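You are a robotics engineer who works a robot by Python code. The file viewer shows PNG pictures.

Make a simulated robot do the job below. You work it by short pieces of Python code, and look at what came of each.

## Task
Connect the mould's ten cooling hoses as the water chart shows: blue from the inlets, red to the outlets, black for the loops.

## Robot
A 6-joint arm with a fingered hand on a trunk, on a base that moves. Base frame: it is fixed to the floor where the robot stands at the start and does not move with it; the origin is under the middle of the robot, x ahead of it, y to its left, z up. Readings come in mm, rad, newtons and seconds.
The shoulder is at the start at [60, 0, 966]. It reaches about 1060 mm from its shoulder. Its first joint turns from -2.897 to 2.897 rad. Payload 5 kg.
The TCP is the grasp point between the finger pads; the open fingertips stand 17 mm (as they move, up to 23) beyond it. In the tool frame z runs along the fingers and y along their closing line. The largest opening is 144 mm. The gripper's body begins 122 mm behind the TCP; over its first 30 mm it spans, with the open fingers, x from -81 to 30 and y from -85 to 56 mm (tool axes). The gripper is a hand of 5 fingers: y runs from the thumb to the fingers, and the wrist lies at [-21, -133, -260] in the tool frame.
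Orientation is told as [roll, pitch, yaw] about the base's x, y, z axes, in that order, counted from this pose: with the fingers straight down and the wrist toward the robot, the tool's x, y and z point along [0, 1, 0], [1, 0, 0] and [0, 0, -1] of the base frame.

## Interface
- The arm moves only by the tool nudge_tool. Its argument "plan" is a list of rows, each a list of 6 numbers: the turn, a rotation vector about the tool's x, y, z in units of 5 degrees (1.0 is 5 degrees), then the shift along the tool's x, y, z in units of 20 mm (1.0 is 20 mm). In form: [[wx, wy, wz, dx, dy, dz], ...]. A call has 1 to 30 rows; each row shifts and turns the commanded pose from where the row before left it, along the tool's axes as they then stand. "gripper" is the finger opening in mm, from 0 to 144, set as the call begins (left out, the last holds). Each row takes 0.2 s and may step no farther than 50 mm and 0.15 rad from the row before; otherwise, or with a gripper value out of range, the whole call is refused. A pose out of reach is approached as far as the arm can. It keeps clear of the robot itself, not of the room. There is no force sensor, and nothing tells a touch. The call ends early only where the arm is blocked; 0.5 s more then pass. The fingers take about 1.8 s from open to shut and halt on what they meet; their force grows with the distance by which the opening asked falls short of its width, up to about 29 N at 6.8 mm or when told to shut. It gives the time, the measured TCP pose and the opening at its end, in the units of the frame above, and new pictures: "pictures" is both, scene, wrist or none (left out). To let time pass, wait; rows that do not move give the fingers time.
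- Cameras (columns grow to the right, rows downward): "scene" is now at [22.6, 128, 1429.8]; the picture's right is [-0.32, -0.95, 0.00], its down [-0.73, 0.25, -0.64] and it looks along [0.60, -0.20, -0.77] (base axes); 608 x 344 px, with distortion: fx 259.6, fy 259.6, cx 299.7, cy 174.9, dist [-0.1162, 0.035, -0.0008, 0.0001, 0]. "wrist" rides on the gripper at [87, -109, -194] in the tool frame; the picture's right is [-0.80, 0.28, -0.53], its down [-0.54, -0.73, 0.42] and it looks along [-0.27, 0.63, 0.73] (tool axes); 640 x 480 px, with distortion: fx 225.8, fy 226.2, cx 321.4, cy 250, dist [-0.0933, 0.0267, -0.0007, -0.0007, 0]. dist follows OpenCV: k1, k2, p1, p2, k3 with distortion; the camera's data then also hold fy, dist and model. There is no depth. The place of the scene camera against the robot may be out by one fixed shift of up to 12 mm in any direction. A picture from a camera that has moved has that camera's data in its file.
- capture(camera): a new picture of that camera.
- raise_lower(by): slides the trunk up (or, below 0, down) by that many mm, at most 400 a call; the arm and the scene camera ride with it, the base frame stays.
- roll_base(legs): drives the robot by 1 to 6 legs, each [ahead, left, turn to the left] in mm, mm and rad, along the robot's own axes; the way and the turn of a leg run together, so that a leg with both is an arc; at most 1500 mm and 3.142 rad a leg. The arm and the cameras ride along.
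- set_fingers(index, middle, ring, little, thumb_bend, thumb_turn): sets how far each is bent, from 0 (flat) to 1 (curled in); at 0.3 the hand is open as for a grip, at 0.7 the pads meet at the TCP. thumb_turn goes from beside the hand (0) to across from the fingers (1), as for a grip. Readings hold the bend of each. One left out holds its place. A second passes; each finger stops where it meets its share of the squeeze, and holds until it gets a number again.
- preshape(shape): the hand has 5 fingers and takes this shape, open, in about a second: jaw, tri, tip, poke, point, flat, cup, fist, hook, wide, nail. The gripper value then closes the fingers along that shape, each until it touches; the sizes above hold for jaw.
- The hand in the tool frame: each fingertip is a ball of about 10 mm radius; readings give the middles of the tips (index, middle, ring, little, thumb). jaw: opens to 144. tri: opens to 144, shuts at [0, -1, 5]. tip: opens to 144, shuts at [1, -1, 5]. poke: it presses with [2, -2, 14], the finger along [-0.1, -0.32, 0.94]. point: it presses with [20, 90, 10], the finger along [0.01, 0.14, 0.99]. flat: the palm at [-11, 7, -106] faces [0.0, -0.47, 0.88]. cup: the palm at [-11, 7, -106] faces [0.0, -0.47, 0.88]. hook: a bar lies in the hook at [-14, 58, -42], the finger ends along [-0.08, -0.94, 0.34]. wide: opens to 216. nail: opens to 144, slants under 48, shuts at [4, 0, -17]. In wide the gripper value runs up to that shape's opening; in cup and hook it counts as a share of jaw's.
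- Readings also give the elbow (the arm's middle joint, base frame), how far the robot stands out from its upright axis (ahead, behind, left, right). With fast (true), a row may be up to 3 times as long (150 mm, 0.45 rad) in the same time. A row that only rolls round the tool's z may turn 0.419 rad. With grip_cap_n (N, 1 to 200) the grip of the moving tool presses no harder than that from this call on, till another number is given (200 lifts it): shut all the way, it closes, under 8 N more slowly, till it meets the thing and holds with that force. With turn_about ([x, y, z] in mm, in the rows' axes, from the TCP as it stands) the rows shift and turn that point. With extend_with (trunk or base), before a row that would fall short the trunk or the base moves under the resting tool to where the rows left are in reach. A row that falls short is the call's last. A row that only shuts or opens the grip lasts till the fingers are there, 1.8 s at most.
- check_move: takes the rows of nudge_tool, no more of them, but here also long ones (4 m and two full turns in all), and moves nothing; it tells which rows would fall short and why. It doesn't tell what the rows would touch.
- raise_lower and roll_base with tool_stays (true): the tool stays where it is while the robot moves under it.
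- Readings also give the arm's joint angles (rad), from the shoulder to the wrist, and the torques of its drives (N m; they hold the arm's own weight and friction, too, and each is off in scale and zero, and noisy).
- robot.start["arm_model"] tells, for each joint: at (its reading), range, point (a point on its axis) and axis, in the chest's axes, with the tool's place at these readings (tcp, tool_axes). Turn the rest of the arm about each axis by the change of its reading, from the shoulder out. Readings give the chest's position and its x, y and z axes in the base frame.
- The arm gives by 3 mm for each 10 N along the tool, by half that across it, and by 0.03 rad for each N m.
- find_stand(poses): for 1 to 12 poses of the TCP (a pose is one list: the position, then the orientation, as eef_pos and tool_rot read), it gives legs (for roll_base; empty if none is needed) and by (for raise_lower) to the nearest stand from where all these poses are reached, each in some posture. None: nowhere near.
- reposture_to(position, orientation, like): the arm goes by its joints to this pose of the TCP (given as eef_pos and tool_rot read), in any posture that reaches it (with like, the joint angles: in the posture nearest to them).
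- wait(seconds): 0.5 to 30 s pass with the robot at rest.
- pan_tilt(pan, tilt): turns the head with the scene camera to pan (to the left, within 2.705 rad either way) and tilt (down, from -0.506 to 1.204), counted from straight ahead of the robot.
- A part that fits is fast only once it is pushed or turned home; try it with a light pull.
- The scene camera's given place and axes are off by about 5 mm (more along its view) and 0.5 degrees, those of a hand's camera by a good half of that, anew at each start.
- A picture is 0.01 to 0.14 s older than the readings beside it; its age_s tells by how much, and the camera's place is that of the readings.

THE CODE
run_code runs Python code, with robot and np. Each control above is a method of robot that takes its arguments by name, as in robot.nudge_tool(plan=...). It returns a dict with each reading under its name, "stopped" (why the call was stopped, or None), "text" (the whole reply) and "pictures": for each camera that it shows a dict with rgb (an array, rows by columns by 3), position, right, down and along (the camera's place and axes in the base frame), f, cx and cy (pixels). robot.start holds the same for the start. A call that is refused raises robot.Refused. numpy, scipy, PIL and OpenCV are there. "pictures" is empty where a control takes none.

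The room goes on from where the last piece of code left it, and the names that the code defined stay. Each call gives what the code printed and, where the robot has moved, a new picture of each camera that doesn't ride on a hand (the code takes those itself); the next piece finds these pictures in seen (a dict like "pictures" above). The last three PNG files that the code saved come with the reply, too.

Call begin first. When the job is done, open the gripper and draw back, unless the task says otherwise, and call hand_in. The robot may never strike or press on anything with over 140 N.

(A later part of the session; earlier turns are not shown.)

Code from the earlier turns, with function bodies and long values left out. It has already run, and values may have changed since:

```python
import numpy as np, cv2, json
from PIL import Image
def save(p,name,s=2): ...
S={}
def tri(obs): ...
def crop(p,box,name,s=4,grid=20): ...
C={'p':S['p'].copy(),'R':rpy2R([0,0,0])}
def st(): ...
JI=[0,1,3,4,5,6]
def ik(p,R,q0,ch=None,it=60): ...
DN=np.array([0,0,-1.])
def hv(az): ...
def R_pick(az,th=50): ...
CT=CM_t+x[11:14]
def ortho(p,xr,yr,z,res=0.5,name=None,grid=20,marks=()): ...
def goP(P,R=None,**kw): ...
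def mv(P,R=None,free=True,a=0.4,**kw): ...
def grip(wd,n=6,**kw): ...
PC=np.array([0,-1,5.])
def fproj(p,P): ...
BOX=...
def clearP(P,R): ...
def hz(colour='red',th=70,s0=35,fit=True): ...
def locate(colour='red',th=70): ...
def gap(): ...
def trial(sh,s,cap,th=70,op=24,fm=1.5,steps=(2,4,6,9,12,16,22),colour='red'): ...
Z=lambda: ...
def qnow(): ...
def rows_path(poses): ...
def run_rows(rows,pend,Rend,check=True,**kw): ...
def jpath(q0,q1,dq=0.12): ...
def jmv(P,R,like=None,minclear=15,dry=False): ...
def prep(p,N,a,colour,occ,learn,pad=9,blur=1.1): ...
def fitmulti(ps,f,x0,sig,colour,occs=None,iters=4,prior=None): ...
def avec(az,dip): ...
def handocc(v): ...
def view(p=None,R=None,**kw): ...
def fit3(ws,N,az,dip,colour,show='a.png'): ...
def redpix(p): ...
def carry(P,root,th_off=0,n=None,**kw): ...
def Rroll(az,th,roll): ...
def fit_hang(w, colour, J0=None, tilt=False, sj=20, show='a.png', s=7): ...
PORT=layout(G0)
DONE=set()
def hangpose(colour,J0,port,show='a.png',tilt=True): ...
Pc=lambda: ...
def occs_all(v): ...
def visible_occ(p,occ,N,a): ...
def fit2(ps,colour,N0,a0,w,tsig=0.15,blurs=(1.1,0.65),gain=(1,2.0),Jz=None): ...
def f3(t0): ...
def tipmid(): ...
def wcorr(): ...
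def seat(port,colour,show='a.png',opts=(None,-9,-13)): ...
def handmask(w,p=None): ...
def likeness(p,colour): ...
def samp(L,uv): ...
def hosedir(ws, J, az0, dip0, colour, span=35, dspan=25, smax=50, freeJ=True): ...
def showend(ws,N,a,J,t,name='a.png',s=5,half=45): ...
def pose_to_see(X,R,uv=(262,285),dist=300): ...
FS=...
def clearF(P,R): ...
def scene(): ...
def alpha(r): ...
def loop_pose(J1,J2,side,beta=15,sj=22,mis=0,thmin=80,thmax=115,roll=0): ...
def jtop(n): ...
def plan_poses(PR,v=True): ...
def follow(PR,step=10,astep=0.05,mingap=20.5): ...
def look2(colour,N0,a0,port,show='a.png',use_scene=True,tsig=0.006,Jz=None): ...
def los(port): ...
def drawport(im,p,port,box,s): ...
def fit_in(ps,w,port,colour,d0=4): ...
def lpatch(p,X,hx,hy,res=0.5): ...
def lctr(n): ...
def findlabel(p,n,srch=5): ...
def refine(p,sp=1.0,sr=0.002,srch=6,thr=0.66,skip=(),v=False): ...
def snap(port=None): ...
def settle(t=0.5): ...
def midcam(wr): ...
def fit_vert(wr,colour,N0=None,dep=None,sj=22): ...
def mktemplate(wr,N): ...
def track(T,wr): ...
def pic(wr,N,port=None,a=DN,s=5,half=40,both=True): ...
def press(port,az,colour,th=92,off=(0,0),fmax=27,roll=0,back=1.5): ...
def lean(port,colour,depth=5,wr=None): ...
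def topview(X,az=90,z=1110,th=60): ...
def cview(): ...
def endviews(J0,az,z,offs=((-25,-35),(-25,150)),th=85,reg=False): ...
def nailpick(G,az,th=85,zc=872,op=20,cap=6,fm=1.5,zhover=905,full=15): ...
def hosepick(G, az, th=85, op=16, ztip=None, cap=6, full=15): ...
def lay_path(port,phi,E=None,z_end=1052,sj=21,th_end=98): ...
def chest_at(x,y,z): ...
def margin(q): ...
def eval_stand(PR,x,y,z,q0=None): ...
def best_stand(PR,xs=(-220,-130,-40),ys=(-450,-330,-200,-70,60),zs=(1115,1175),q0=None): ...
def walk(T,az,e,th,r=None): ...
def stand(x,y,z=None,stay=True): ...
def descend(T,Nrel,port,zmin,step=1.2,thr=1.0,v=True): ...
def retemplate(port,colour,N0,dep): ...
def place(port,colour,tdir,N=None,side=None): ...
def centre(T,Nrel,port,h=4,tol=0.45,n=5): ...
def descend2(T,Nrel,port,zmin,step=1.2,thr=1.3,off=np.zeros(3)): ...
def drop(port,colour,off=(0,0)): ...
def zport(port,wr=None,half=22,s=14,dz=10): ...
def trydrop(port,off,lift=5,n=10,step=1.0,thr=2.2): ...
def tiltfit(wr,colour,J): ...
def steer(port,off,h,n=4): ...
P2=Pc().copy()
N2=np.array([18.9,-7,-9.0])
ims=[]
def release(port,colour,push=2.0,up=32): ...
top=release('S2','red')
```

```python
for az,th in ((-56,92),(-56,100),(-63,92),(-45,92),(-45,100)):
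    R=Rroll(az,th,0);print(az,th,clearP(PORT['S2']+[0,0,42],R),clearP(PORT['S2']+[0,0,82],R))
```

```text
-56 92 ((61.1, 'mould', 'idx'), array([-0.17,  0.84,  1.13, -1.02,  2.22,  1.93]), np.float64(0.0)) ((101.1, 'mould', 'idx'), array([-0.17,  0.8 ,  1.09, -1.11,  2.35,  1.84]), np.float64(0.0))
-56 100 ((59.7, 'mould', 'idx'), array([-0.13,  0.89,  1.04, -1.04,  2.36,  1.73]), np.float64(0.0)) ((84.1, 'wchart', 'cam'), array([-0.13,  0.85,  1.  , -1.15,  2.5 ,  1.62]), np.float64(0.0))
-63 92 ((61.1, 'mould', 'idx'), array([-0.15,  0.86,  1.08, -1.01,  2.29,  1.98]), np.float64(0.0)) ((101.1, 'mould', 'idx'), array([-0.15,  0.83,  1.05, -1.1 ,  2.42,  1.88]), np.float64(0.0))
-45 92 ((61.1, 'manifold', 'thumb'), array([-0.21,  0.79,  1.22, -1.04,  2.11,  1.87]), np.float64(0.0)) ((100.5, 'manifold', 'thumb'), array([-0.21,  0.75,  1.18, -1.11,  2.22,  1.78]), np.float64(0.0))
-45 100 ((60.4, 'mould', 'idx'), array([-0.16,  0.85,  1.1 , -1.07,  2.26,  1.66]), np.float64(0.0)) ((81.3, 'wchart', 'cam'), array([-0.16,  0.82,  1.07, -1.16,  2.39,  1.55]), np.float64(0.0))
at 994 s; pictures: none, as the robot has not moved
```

```python
mv(Pc()+[0,0,8]);dep=press('S2',-56,'red',off=top*0.7)
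```

```text
S2 press 58.3/-1 56.3/0 55.9/1 54.1/4 52.1/4 52.2/7 49.7/9 48.9/10 48.9/13 47.2/14 45.7/12 45.1/13 45.4/16 44.3/20 44.1/23 42.2/27 42.7/32 F [-1.3   3.07 31.66] xy [-3.46  1.75] gap 15.4
S2 depth 13.5 e 0.28
at 1015 s; pictures: scene, a.png
```

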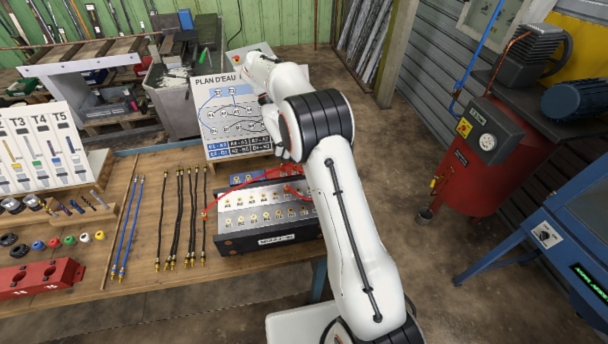

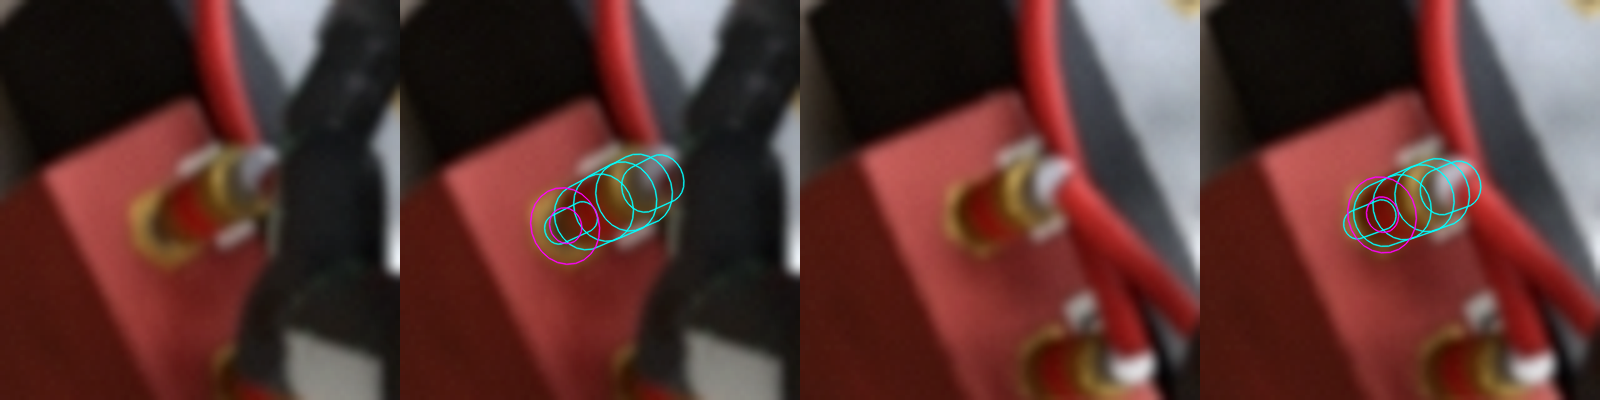

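```python
DONE.add('S2')
mv(Pc()+[-40,0,50]);st()
P=np.array([470,-300,1120.]);R=R_pick(20,85);print(clearP(P,R));plan_poses([(np.array([500,-380,1110.]),R_pick(-30,88)),(P,R)])
```

```text
t 1015.7 p [ 505.1 -392.  1083.2] cmd [ 504.1 -391.5 1083.4] rot [-0.166, 0.005, -2.549] dR [-0. -0. -0.] w 0.0 q [-0.169, 0.641, 0.0, 1.243, -1.08, 2.445, 1.707]
((166.0, 'mould', 'thumb'), array([-0.57,  0.13,  1.93, -1.12,  1.48,  1.67]), np.float64(0.0))
[ 500. -380. 1110.] [-0.34  0.45  1.52 -1.11  2.05  1.82] 0.000 0.08 (156.0, 'mould', 'thumb') (np.float64(126.0), 'mould')
[ 470. -300. 1120.] [-0.57  0.13  1.93 -1.12  1.48  1.67] 0.000 0.06 (166.0, 'mould', 'thumb') (np.float64(136.0), 'mould')
11 None
at 1016 s; pictures: scene
```

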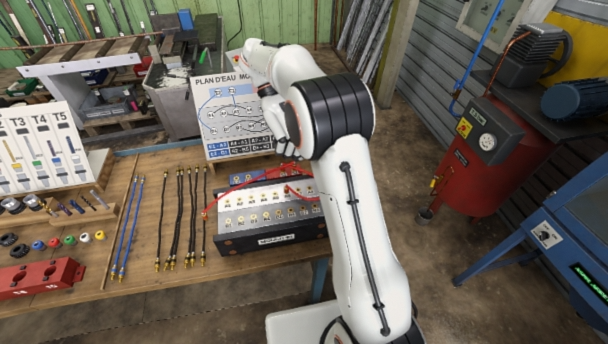

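```python
mv(np.array([500,-380,1110.]),R_pick(-30,88));mv(P,R)
J1=jtop('S2')
def arcpath(J1,J2s,J2e,side,n=6,zmid=1070,beta=25,zend=None):
    a0=np.arctan2(*(J2s-J1)[1::-1]);a1=np.arctan2(*(J2e-J1)[1::-1]);da=(a1-a0+np.pi)%(2*np.pi)-np.pi
    r0=np.linalg.norm((J2s-J1)[:2]);r1=np.linalg.norm((J2e-J1)[:2]);out=[]
    for u in np.linspace(0,1,n+1)[1:]:
        a=a0+u*da;r=r0+(r1-r0)*u;J2=J1+r*np.array([np.cos(a),np.sin(a),0]);J2[2]=zmid if u<1 or zend is None else zend
        out.append(loop_pose(J1,J2,side,beta=beta))
    return out
L=arcpath(J1,np.array([430,-100,980.]),PORT['B8']+[0,0,70],1,zend=PORT['B8'][2]+70)
for l in L:print(np.round(l[0]),'%.0f %.0f'%l[2:])
PR=[(np.array([438,-120,985.]),R_pick(113,90))]+[l[:2] for l in L]+[(PORT['B8']+[5,-20,45],R_pick(104,105)),(PORT['B8']+[0,0,42],R_pick(104,92))]
print(best_stand(PR,xs=(-260,-200,-140),ys=(-450,-330,-200),zs=(1115,1175)))
```

```text
[ 381. -183. 1075.] 95 4
[ 350. -250. 1076.] 96 9
[ 340. -316. 1078.] 99 13
[ 348. -377. 1079.] 104 16
[ 372. -428. 1080.] 109 19
[ 404. -466. 1053.] 110 24
z 1115 x -260 [0.29 0.25 0.29]
z 1115 x -200 [0.12 0.08 0.12]
z 1115 x -140 [-0.05 -0.11 -0.06]
z 1175 x -260 [0.36 0.33 0.36]
z 1175 x -200 [0.2  0.16 0.2 ]
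z 1175 x -140 [ 0.03 -0.02  0.03]
(np.float64(0.362576994091384), -260, -200, 1175)
at 1019 s; pictures: scene
```

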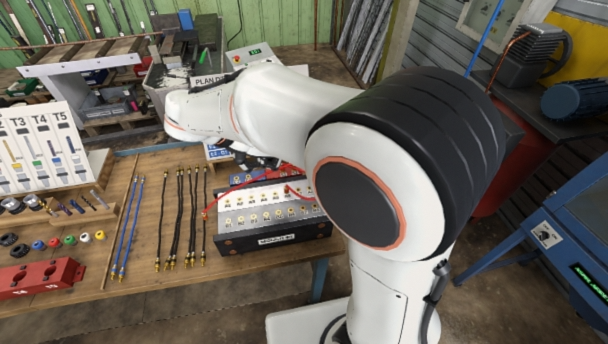

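```python
stand(-230,-330,1160)
PRv=[(np.array([450,-220,1110.]),R_pick(70,85)),(np.array([420,-130,1060.]),R_pick(113,85))];plan_poses(PRv)
```

```text
stand [-229.3, -329.8, 0.0] [-228.6, -326.1, 1162.1] [-0.24  0.39  1.56 -1.09  1.35  1.4 ]
[ 450. -220. 1110.] [-0.22  0.19  1.85 -0.69  0.65  0.8 ] 0.000 0.12 (156.0, 'mould', 'thumb') (np.float64(126.0), 'mould')
[ 420. -130. 1060.] [-0.21  0.27  1.89  0.37  0.47 -0.68] 0.000 0.23 (106.0, 'mould', 'thumb') (np.float64(77.1), 'mould')
13 None
at 1025 s; pictures: scene
```

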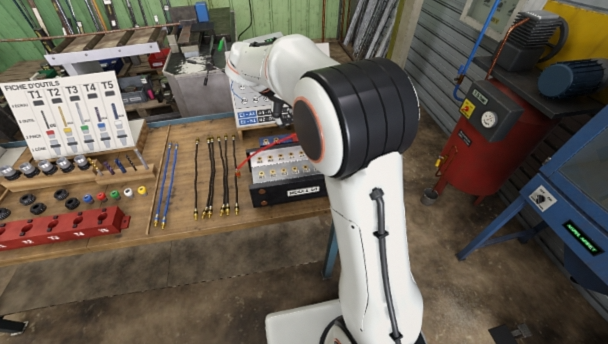

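```python
for P,R in PRv: mv(P,R,astep=0.08)
grip(16,n=5,grip_cap_n=15)
w1=refine(cview());save(w1,'a.png',2);print(w1['n'])
s=scene();c=fproj(s,np.array([430,-110,960.]))[0];crop(s,(c[0]-40,c[1]-35,c[0]+60,c[1]+35),'b.png',9,10)
```

```text
15
at 1032 s; pictures: scene, a.png, b.png
```

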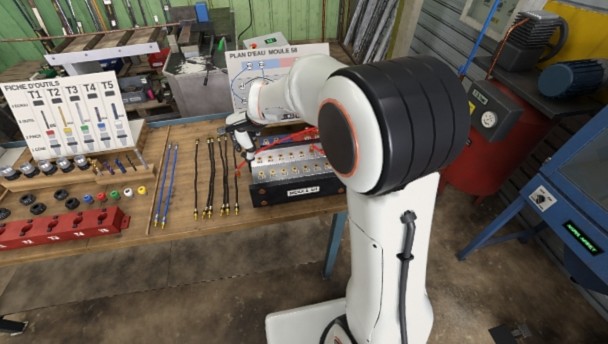

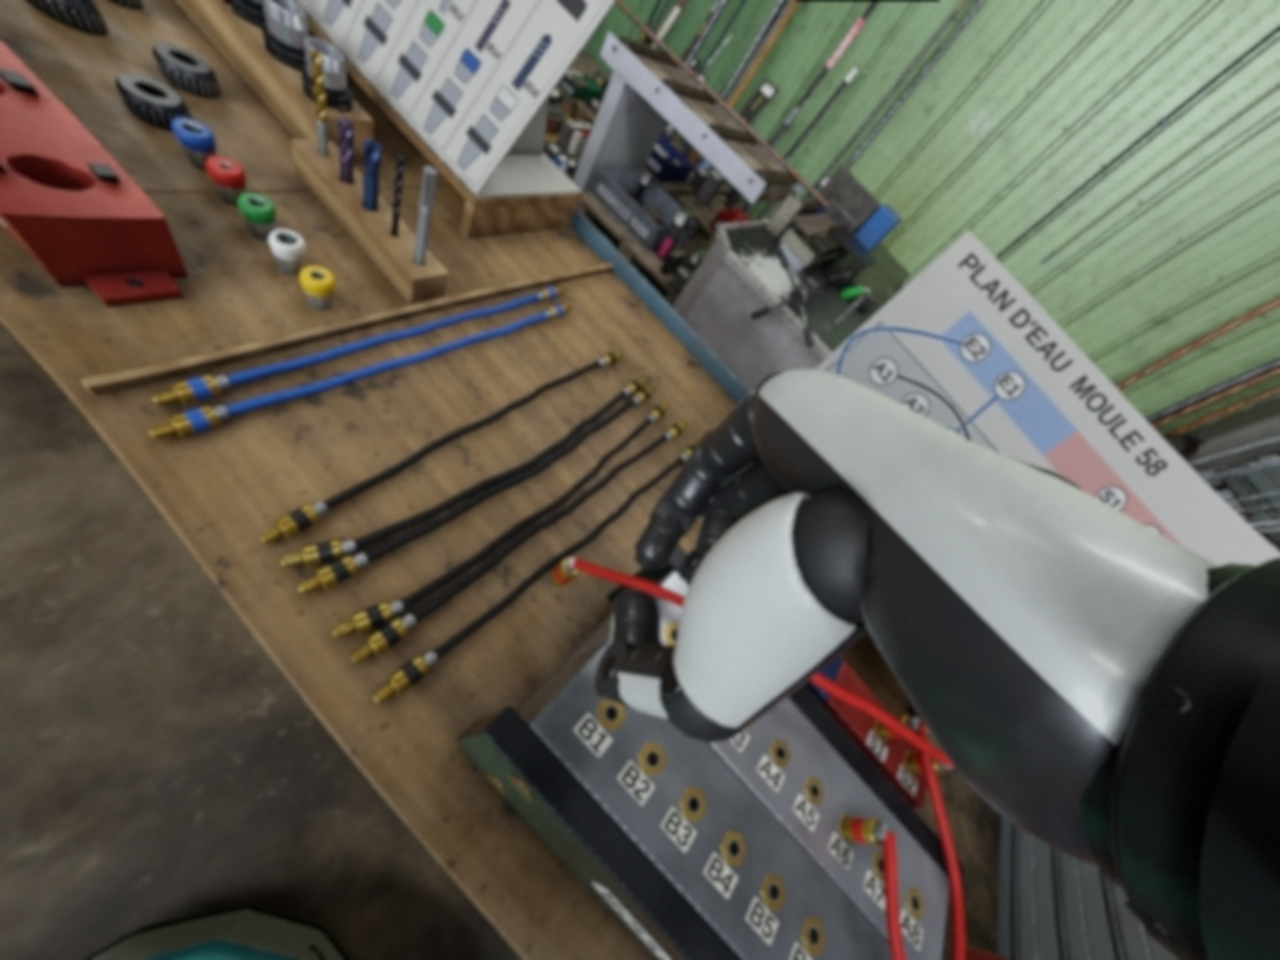

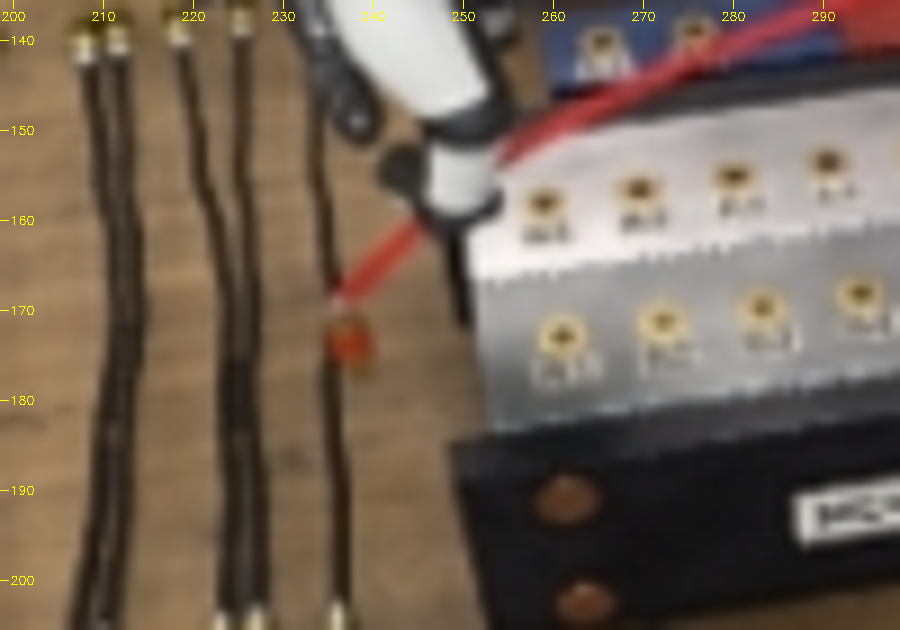

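```python
J0,e=tri([(w1,(286,282)),(s,(236,169))]);print(J0,e)
az=115;n=hv(az);yv=np.cross(DN,n)
for a,b,z in ((-25,150,1060),(-40,120,1050),(30,150,1050)):
    P=np.r_[J0[:2],z]+a*n+b*yv;print(P,clearP(P,R_pick(az,85)),clearF(P,R_pick(az,85)))
```

```text
[460.44 -95.8  943.53] [array([-0.4, -0.3]), array([ 0.2, -0.1])]
[ 606.95  -55.06 1060.  ] ((90.5, 'wchart', 'curled'), array([-0.25,  0.84,  0.99,  0.07,  0.81, -0.53]), np.float64(0.0)) (np.float64(106.7), 'mould')
[ 586.1   -81.34 1050.  ] ((98.7, 'mould', 'thumb'), array([-0.22,  0.75,  1.16,  0.15,  0.73, -0.59]), np.float64(0.0)) (np.float64(81.5), 'mould')
[ 583.71   -5.22 1050.  ] ((117.2, 'wchart', 'curled'), array([-0.33,  0.82,  1.05,  0.03,  0.75, -0.41]), np.float64(0.0)) (np.float64(127.0), 'mould')
at 1032 s; pictures: none, as the robot has not moved
```

```python
ws=[w1]
for a,b,z in ((-25,150,1060),(-10,20,1025)):
    P=np.r_[J0[:2],z]+a*n+b*yv;R=R_pick(110,90);print(clearF(P,R));mv(P,R);ws.append(refine(cview()));print(ws[-1]['n'])
def fit_dangle(ws,J0,colour,az,dip,show='a.png'):
    f=lambda x:(x[:3]+48*np.array([x[3],x[4],-1])/np.linalg.norm([x[3],x[4],1]),np.array([x[3],x[4],-1])/np.linalg.norm([x[3],x[4],1]))
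    x,e=fitmulti(ws,f,np.r_[J0,0,0],[.5,.5,.5,.02,.02],colour,[handocc(w) if 'tips' in w else None for w in ws]);N,a=f(x);J=x[:3]
    az,dip,J2,sc=hosedir(ws,J,az,dip,colour);t=avec(az,dip);print('J',J,'tilt',np.degrees(a[:2]),'e %.2f'%e,'hose az %.1f dip %.1f'%(az,dip),'off',J2-J,'sc %.2f'%sc)
    showend(ws,N,a,J2,t,show);return J2,t,az,dip
J,t,az,dip=fit_dangle(ws,J0,'red',105,28)
```

```text
(np.float64(108.4), 'mould')
2
(np.float64(50.8), 'mould')
10
J [466.77 -97.5  935.92] tilt [0.47 3.02] e 0.19 hose az 104.1 dip 37.0 off [-0.03  0.78 -0.33] sc 0.51
at 1036 s; pictures: scene, a.png
```

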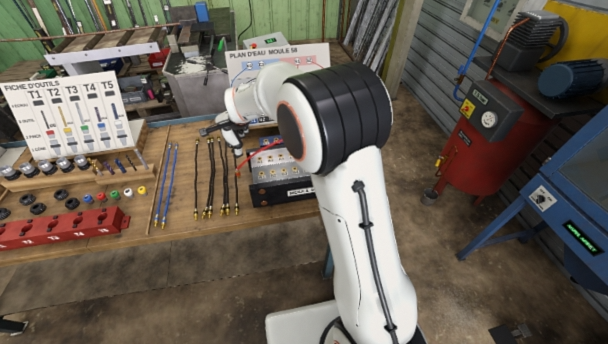

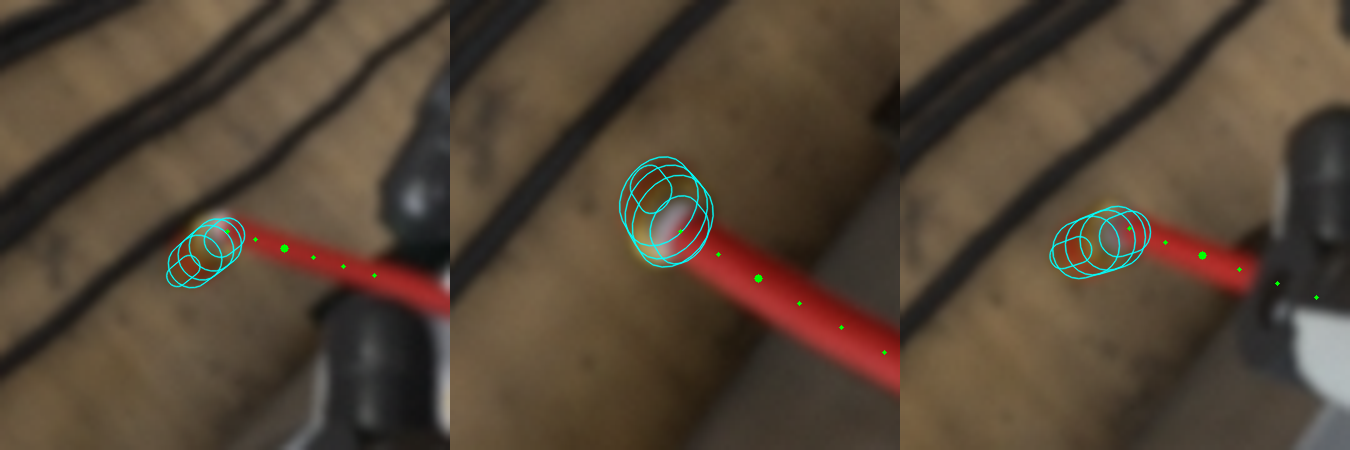

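```python
G=J-22*t;print(G,BOX)
for th in (100,110,118,125):
    R=R_pick(az,th);P=G-0.5*R[:,2];print(th,clearP(P,R),clearF(P,R))
print(FS)
```

```text
[ 471.03 -113.76  948.82] {'bench': ([290, -545, 800], [870, 1500, 862]), 'rim': ([855, -545, 800], [880, 1500, 890]), 'mould': ([340, -497, 860], [528, -134, 973]), 'manifold': ([535, -442, 860], [588, -188, 973]), 'drills': ([560, 260, 860], [610, 520, 997]), 'drillblock': ([555, 240, 860], [615, 520, 895]), 'collets': ([450, 250, 860], [500, 560, 900]), 'red': ([300, 280, 860], [400, 800, 930]), 'wstand': ([692, -525, 860], [870, -106, 948]), 'tstand': ([735, 335, 860], [870, 900, 920])}
100 ((-0.6, 'mould', 'thumb'), array([-0.37,  0.54,  1.78, -0.95,  0.33,  0.76]), np.float64(0.0)) (np.float64(-2.5), 'mould')
110 ((2.9, 'mould', 'thumb'), array([-0.45,  0.57,  1.76, -1.26,  0.51,  0.92]), np.float64(0.0)) (np.float64(-0.6), 'mould')
118 ((6.0, 'mould', 'thumb'), array([-0.5 ,  0.6 ,  1.73, -1.42,  0.67,  0.93]), np.float64(0.0)) (np.float64(0.8), 'mould')
125 ((8.8, 'mould', 'thumb'), array([-0.55,  0.64,  1.7 , -1.52,  0.8 ,  0.92]), np.float64(0.0)) (np.float64(1.9), 'mould')
[(array([  4.,  22., -16.]), 10, 'itip'), (array([  6.,  40., -28.]), 11, 'idip'), (array([  3., -22., -18.]), 10, 'ttip'), (array([  4., -46., -28.]), 14, 'tip_ip')]
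at 1036 s; pictures: none, as the robot has not moved
```

```python
a=ortho(ws[0],(320,560),(-260,-60),971,0.4);b=ortho(ws[1],(320,560),(-260,-60),971,0.4);c=ortho(ws[2],(320,560),(-260,-60),971,0.4)
Image.fromarray(np.uint8(np.clip(np.hstack([a,b,c])*1.4,0,255))).save('a.png')
```

```text
at 1036 s; pictures: a.png
```

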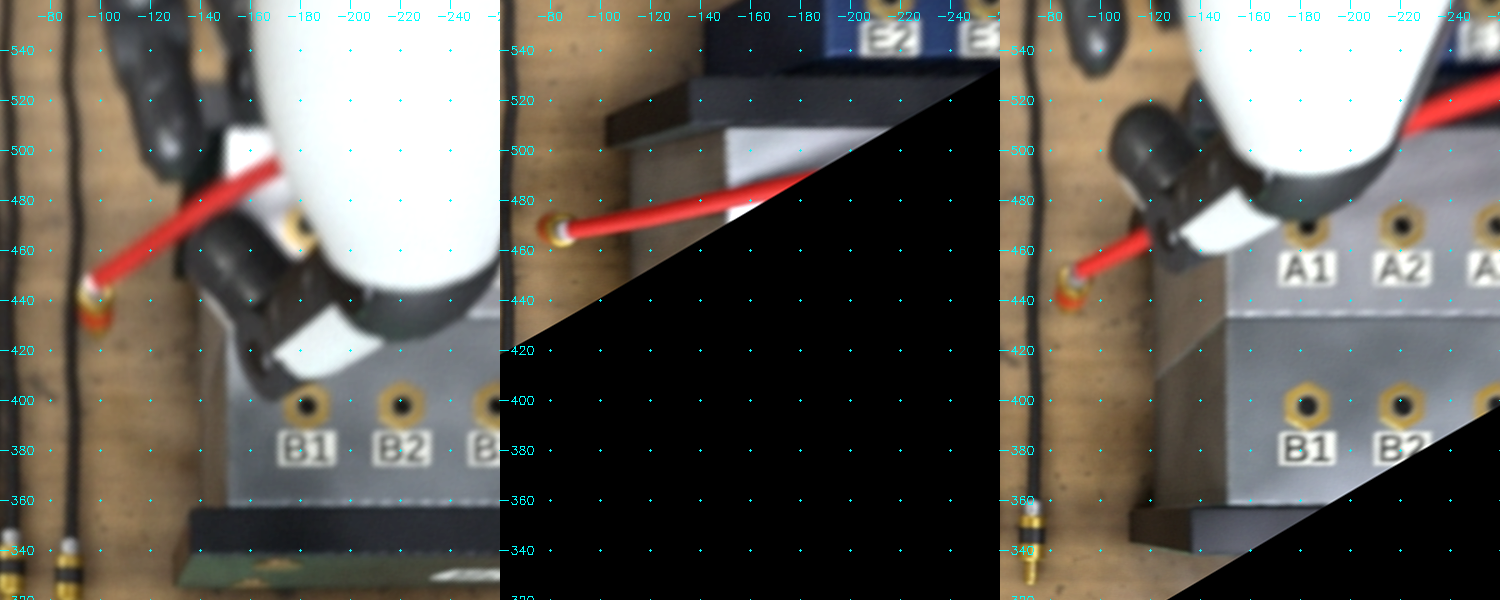

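```python
BOX['mould']=([340,-480,860],[528,-151,973]);BOX['plateF']=([339,-497,860],[358,-135,973]);BOX['plateB']=([509,-497,860],[529,-135,973])
def showgrip(wr,G,t,s=5,half=45):
    c=fproj(wr,G)[0];box=np.int32(np.r_[c-half,c-half]);box[2:]+=2*half;im=np.uint8(np.clip(crop(wr,box,None,s,0)*1.3,0,255))
    for k in (-22,-11,0,11,22):
        u=(fproj(wr,G+k*t)[0]-box[:2]+.5)*s;cv2.circle(im,(int(u[0]),int(u[1])),4 if k==0 else 2,(0,255,0),-1)
    m,Rw=midcam(wr);T=wr['tips']
    for X in (m,wr['position']+Rw@(T[0]-CT),wr['position']+Rw@(T[4]-CT)):
        u=(fproj(wr,X)[0]-box[:2]+.5)*s;cv2.drawMarker(im,(int(u[0]),int(u[1])),(255,255,0),0,8,1)
    return im
def approach(G,t,R,above=1.0,op=16,dists=(45,22)):
    z=R[:,2];ims=[]
    if abs(S['r']['grip_width']-op)>2: grip(op,n=5,grip_cap_n=15)
    print(clearP(G,R),clearF(G,R));corr=np.zeros(3)
    for dd in tuple(dists)+(above,):
        mv(G-dd*z+corr,R,step=15 if dd>20 else 5);settle();wr=snap();m=midcam(wr)[0];e=G-dd*z-m;print(dd,'marks',wr['n'],'err(tool)',e@R)
        ims.append(showgrip(wr,G,t))
        if wr['n']>=3:corr=corr+0.8*e
    if wr['n']>=3 and np.linalg.norm(e)>0.7:goP(Pc()+0.8*e,quiet=True)
    Image.fromarray(np.hstack(ims)).save('a.png')
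R=R_pick(az,112);approach(G,t,R)
```

```text
((18.5, 'mould', 'thumb'), array([-0.46,  0.58,  1.75, -1.31,  0.55,  0.93]), np.float64(0.0)) (np.float64(16.6), 'mould')
45 marks 9 err(tool) [ 0.4  -0.42  1.23]
22 marks 7 err(tool) [-0.25 -1.29 -1.89]
1.0 marks 7 err(tool) [ 0.09 -0.42 -0.37]
at 1041 s; pictures: scene, a.png
```

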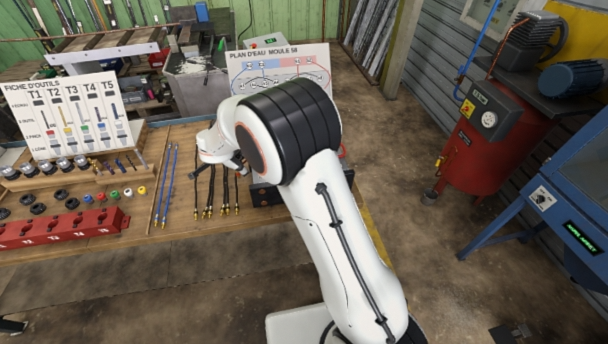

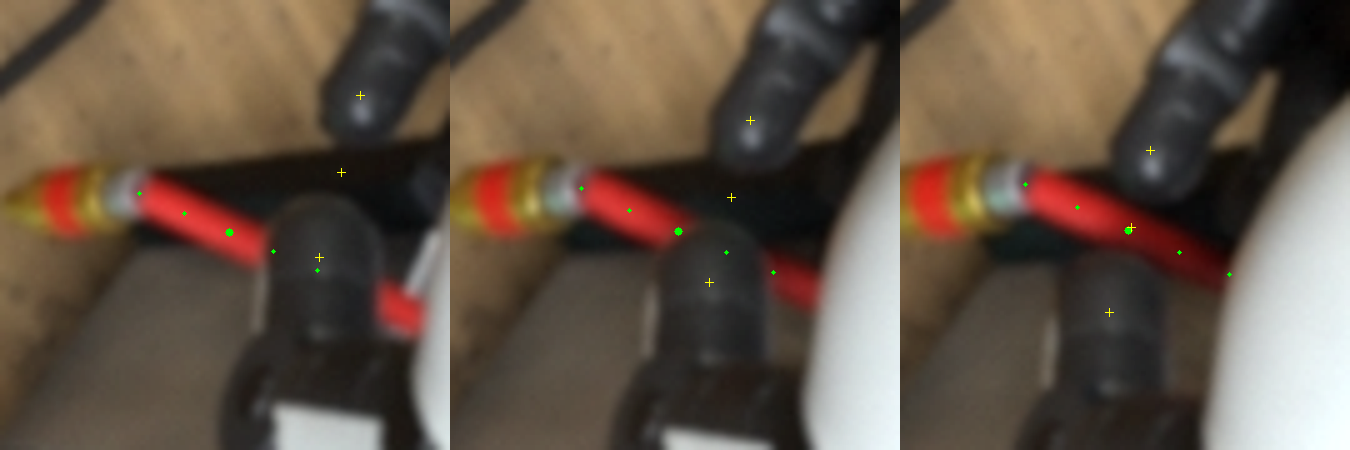

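```python
def pinch(cap=6,full=15,lift=10):
    grip(0,n=12,grip_cap_n=cap);g0=gap();ims=[Z()]
    goP(Pc()+[0,0,lift],step=4,quiet=True);grip(0,n=4,grip_cap_n=full);ims.append(Z());print('gap %.1f -> %.1f'%(g0,gap()))
    Image.fromarray(np.hstack(ims)).save('a.png')
pinch()
J1=jtop('S2');L=arcpath(J1,J,PORT['B8']+[0,0,70],1,zend=PORT['B8'][2]+75,zmid=1075,beta=28)
J2=J1+(J+[-8,-6,0]-J1);J2[2]=990;l0=loop_pose(J1,J2,1,beta=50);J2=J+[-20,-18,0];J2[2]=1045;l1=loop_pose(J1,J2,1,beta=40)
L=[l0,l1]+L
for l in L:print(np.round(l[0]),'%.0f %.0f'%l[2:])
plan_poses([l[:2] for l in L])
```

```text
gap 25.7 -> 24.5
[ 458. -122. 1002.] 89 24
[ 446. -135. 1053.] 87 13
[ 405. -175. 1080.] 88 6
[ 366. -240. 1082.] 91 11
[ 350. -307. 1084.] 97 15
[ 353. -370. 1085.] 103 18
[ 374. -424. 1086.] 110 21
[ 404. -466. 1059.] 112 26
[ 458. -122. 1002.] [-0.51  0.54  1.67 -1.23  0.89  0.84] 0.000 0.11 (52.7, 'plateB', 'idx') (np.float64(29.9), 'mould')
[ 446. -135. 1053.] [-0.44  0.37  1.75 -1.01  0.78  0.78] 0.000 0.12 (100.5, 'plateB', 'idx') (np.float64(70.2), 'mould')
[ 405. -175. 1080.] [-0.34  0.16  1.95 -0.8   0.62  0.67] 0.000 0.08 (125.9, 'mould', 'thumb') (np.float64(96.3), 'mould')
[ 366. -240. 1082.] [-0.26  0.02  2.12 -0.82  0.56  0.55] 0.000 0.06 (128.3, 'mould', 'idx') (np.float64(98.2), 'mould')
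[ 350. -307. 1084.] [-0.11 -0.06  2.21 -0.69  0.45  0.27] 0.000 0.11 (128.8, 'mould', 'idx') (np.float64(99.5), 'mould')
[ 353. -370. 1085.] [ 0.06 -0.06  2.22 -0.32  0.33 -0.28] 0.000 0.21 (129.0, 'mould', 'idx') (np.float64(100.6), 'mould')
[ 374. -424. 1086.] [ 0.22  0.    2.15  0.24  0.32 -1.05] 0.000 0.39 (129.2, 'mould', 'idx') (np.float64(101.5), 'mould')
[ 404. -466. 1059.] [ 0.27  0.13  2.09  0.49  0.22 -1.36] 0.000 0.17 (100.1, 'mould', 'thumb') (np.float64(74.6), 'mould')
16 None
at 1048 s; pictures: scene, a.png
```

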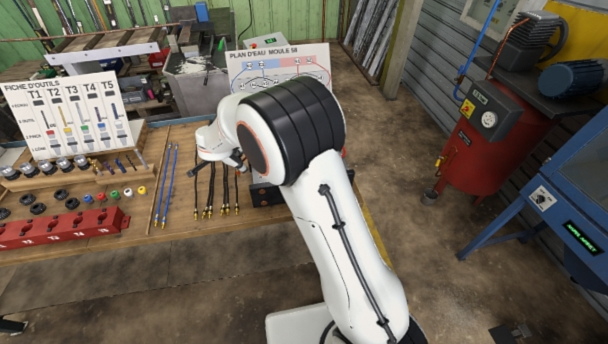

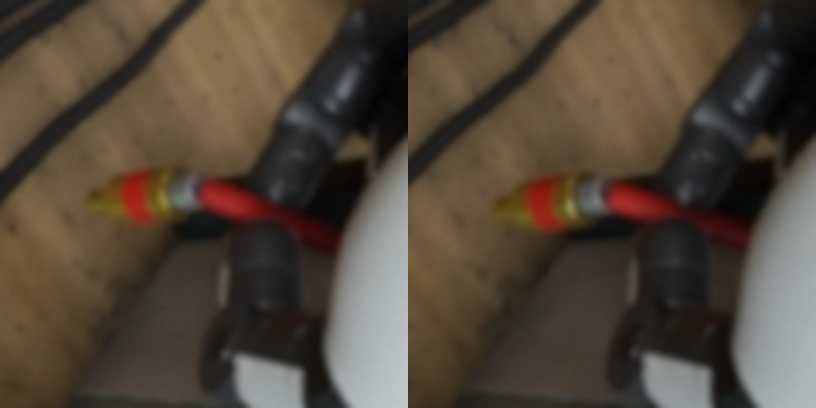

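```python
follow([l[:2] for l in L[:5]]);print(gap());w=view();save(w,'a.png',1.5)
```

```text
23.921120375099495
at 1058 s; pictures: scene, a.png
```

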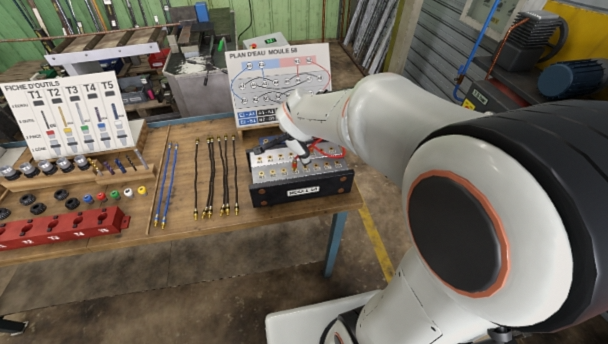

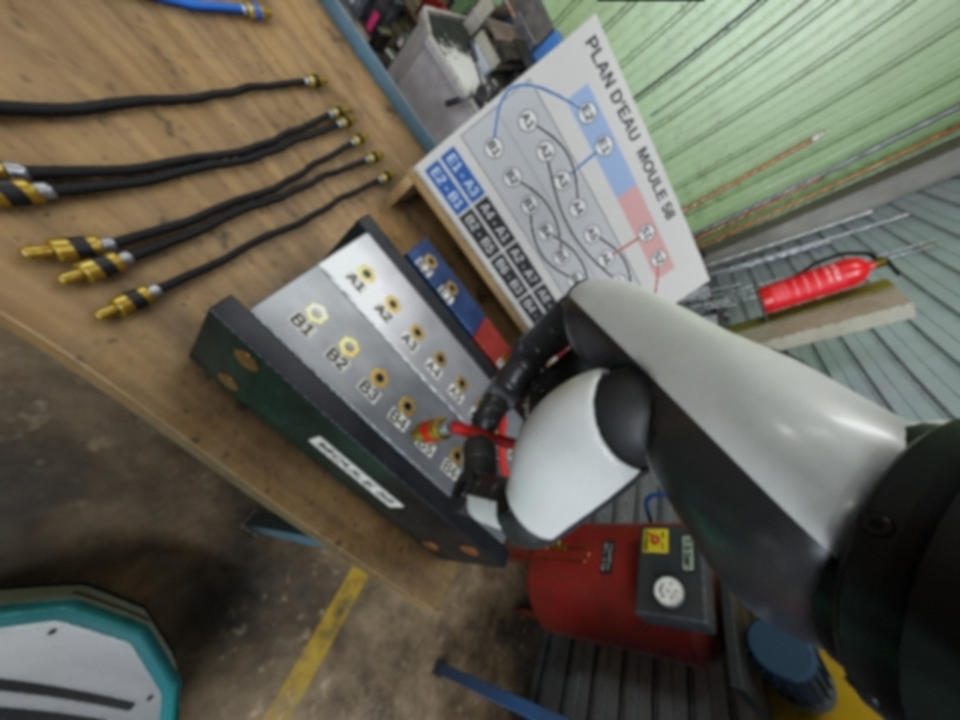

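```python
s=scene();crop(s,(260,110,380,200),'b.png',8,0)
follow([l[:2] for l in L[5:6]],astep=0.03);print(gap());s=scene();crop(s,(260,110,380,200),'a.png',8,0)
```

```text
23.921120375099495
at 1064 s; pictures: scene, b.png, a.png
```

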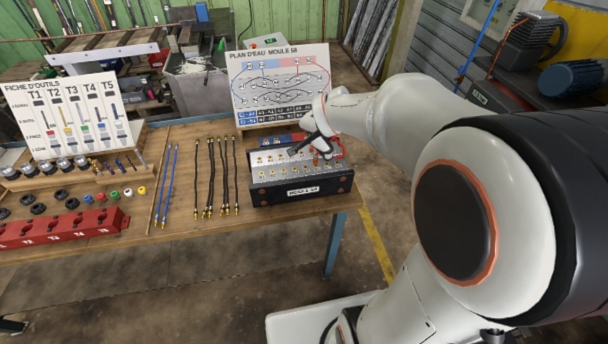

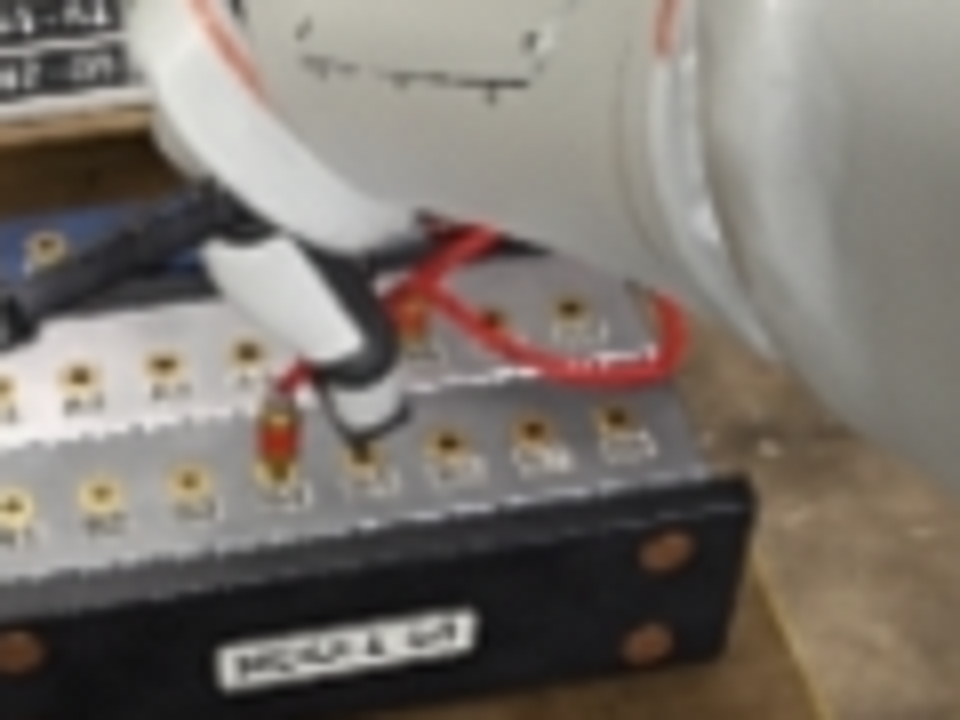

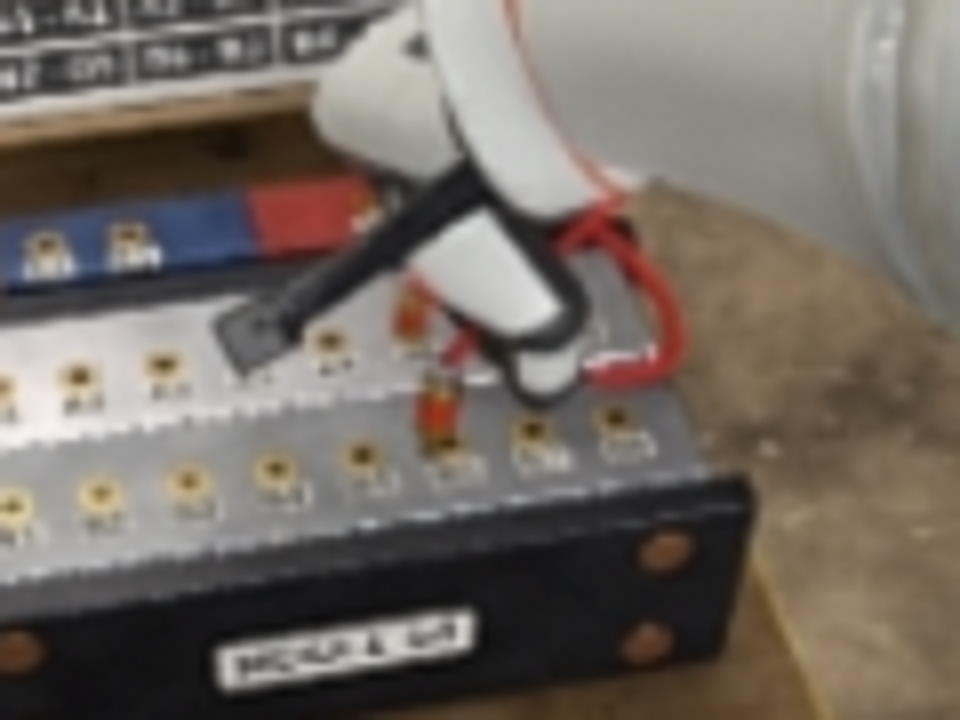

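```python
Pf=PORT['B8']+[7,-20,58];Rf=R_pick(108,110)
for x,y,z in ((-230,-330,1162),(-230,-230,1162),(-230,-450,1162),(-230,-550,1162),(-300,-330,1162),(-230,-330,1115),(-230,-330,1060),(-300,-330,1115),(-230,-330,1230)):
    ch=chest_at(x,y,z);q,e=ik(Pf-Rf@PC,Rf,qnow(),ch);print(x,y,z,q[JI],'%.3f'%e)
```

```text
-230 -330 1162 [ 0.28  0.2   2.07  0.56  0.22 -1.33] 0.000
-230 -230 1162 [ 0.48  0.29  1.95  0.76  0.37 -1.75] 0.000
-230 -450 1162 [ 0.01  0.16  2.13 -0.52  0.18 -0.04] 0.000
-230 -550 1162 [-0.22  0.18  2.09 -1.    0.32  0.53] 0.000
-300 -330 1162 [ 0.24  0.36  1.85  0.31  0.27 -1.08] 0.000
-230 -330 1115 [ 0.28  0.13  2.03  0.31  0.33 -1.13] 0.000
-230 -330 1060 [ 0.28  0.06  1.96  0.15  0.48 -1.04] 0.000
-300 -330 1115 [ 0.24  0.3   1.81  0.17  0.38 -0.99] 0.000
-230 -330 1230 [ 0.28  0.33  2.11 -1.47 -0.13  0.87] 0.000
at 1064 s; pictures: none, as the robot has not moved
```

```python
follow([l[:2] for l in L[6:7]],astep=0.025);stand(-230,-330,1090);print(gap())
follow([(L[7][0]+[0,0,4],R_pick(110,112))],astep=0.025);settle();wr=snap('B8');print(wr['n'],gap(),qnow()[JI]);save(wr,'a.png',1.5)
N,e=fit_vert(wr,'red');print(N-PORT['B8'],e,N+[0,0,48]-midcam(wr)[0]);Image.fromarray(pic(wr,N,'B8',half=55)).save('b.png')
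```

```text
stand [-229.1, -329.9, 0.0] [-227.7, -327.3, 1091.8] [ 0.21 -0.08  2.06  0.06  0.51 -0.96]
23.921120375099495
23 22.79407817833395 [ 0.28  0.05  1.98  0.18  0.46 -1.11]
[ 0.93 -5.36 25.23] 0.3272008001804352 [ -4.07  10.98 -18.39]
at 1074 s; pictures: scene, a.png, b.png
```

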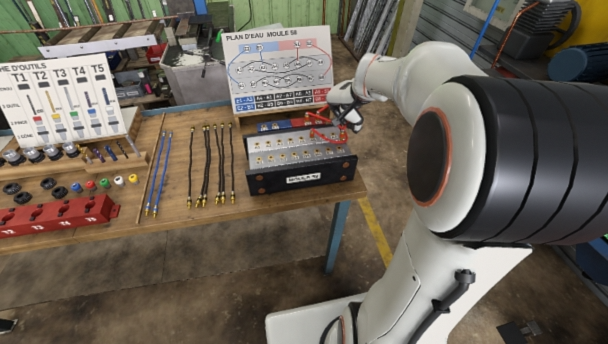

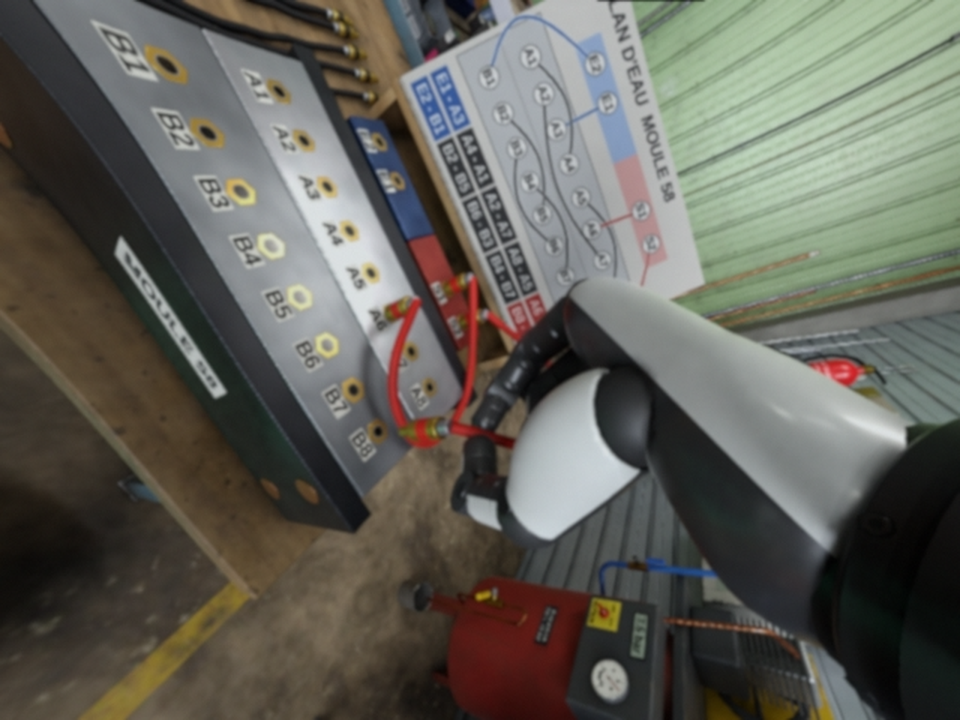

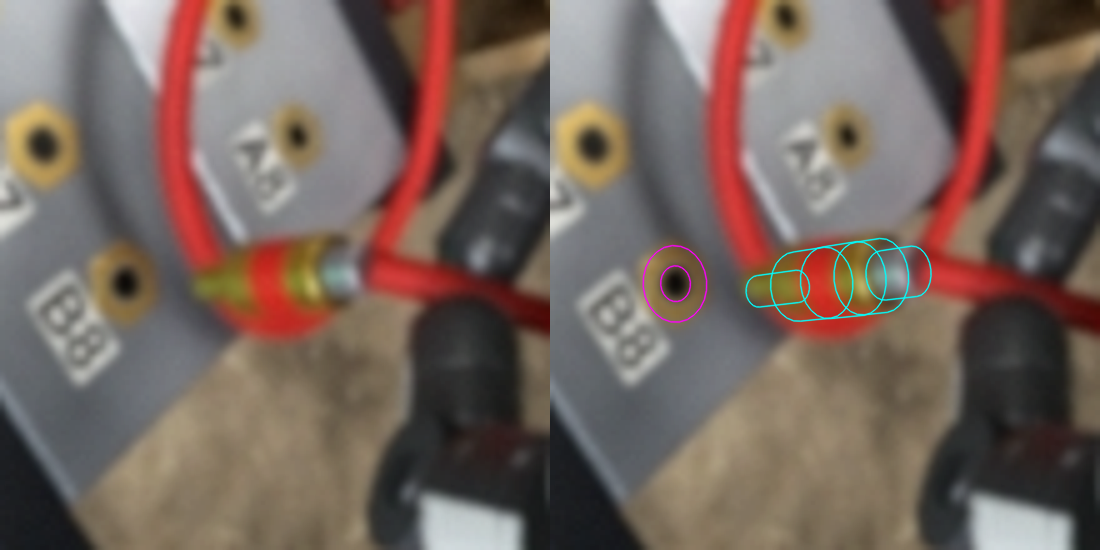

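```python
dep=place('B8','red',(-11,3),N);print(gap())
```

```text
marks 21 at [-12.57   3.58   8.95] e 0.19 swivel-tips [ -4.01  10.51 -18.13] gap 23.5
   7.6:-0.1/0.1 6.4:0.0/-0.8 5.8:-0.3/-0.6 5.0:-0.4/-0.1 2.6:-0.3/-0.5 2.0:-0.4/-0.4 1.0:-0.3/-0.2 -0.4:-0.5/-0.6 -1.8:-0.3/-0.6 -2.4:-0.4/-0.1 -3.3:-0.3/-0.7 -4.6:-0.4/-0.3 -6.4:-0.3/-0.2 -6.9:0.3/-0.6 -8.0:1.1/-0.6
touch at -6.5
  centred [ 0.05 -0.4   4.05] 2
   2.9:0.7/-0.5(1.0,-0.5) 2.0:-0.1/0.3(-0.3,0.4) 0.5:-0.1/0.3(-0.0,0.4) -0.6:0.8/-0.8(0.1,-0.7) -1.1:1.2/-0.7(-0.2,-0.6) -2.3:2.1/-0.8(-0.4,-0.2)
B8 nose depth 0.6 xy [-0.43 -0.19]
22.652593670482858
at 1107 s; pictures: scene, a.png
```

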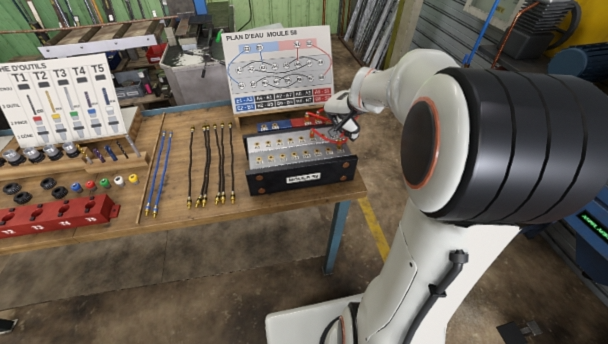

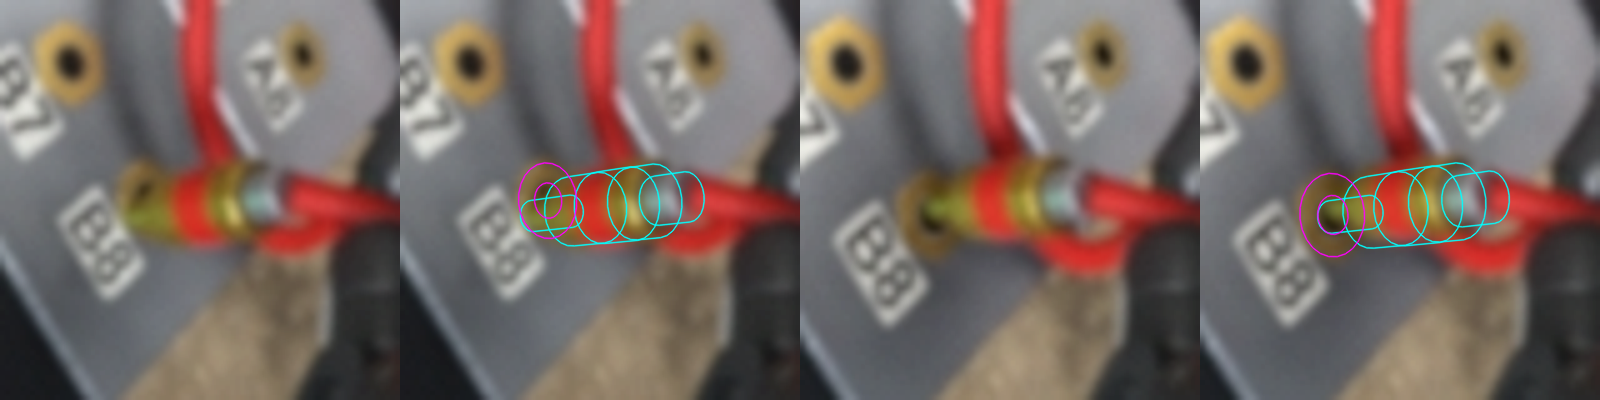

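```python
a1,a2=zport('B8',half=26,s=11,dz=14);s1=scene();goP(Pc()+[0,0,5.5],step=3);b1,b2=zport('B8',half=26,s=11,dz=14);s2=scene()
Image.fromarray(np.vstack([np.hstack([a1,a2]),np.hstack([b1,b2])])).save('a.png');wr=snap('B8');N=wr['position']+S['Nrel'];print(N-PORT['B8'],wr['n'],gap(),wr['position']-PORT['B8'],track(S['T'],wr))
Image.fromarray(np.hstack([pic(s1,N-[0,0,4],'B8',s=14,half=16),pic(s2,N,'B8',s=14,half=16)])).save('b.png')
```

```text
[-0.39  0.66  1.03] 23 22.652593670482858 [-140.59   81.72  196.89] (np.float64(0.8434161644113314), np.float64(-0.3905320234482745))
at 1109 s; pictures: scene, a.png, b.png
```

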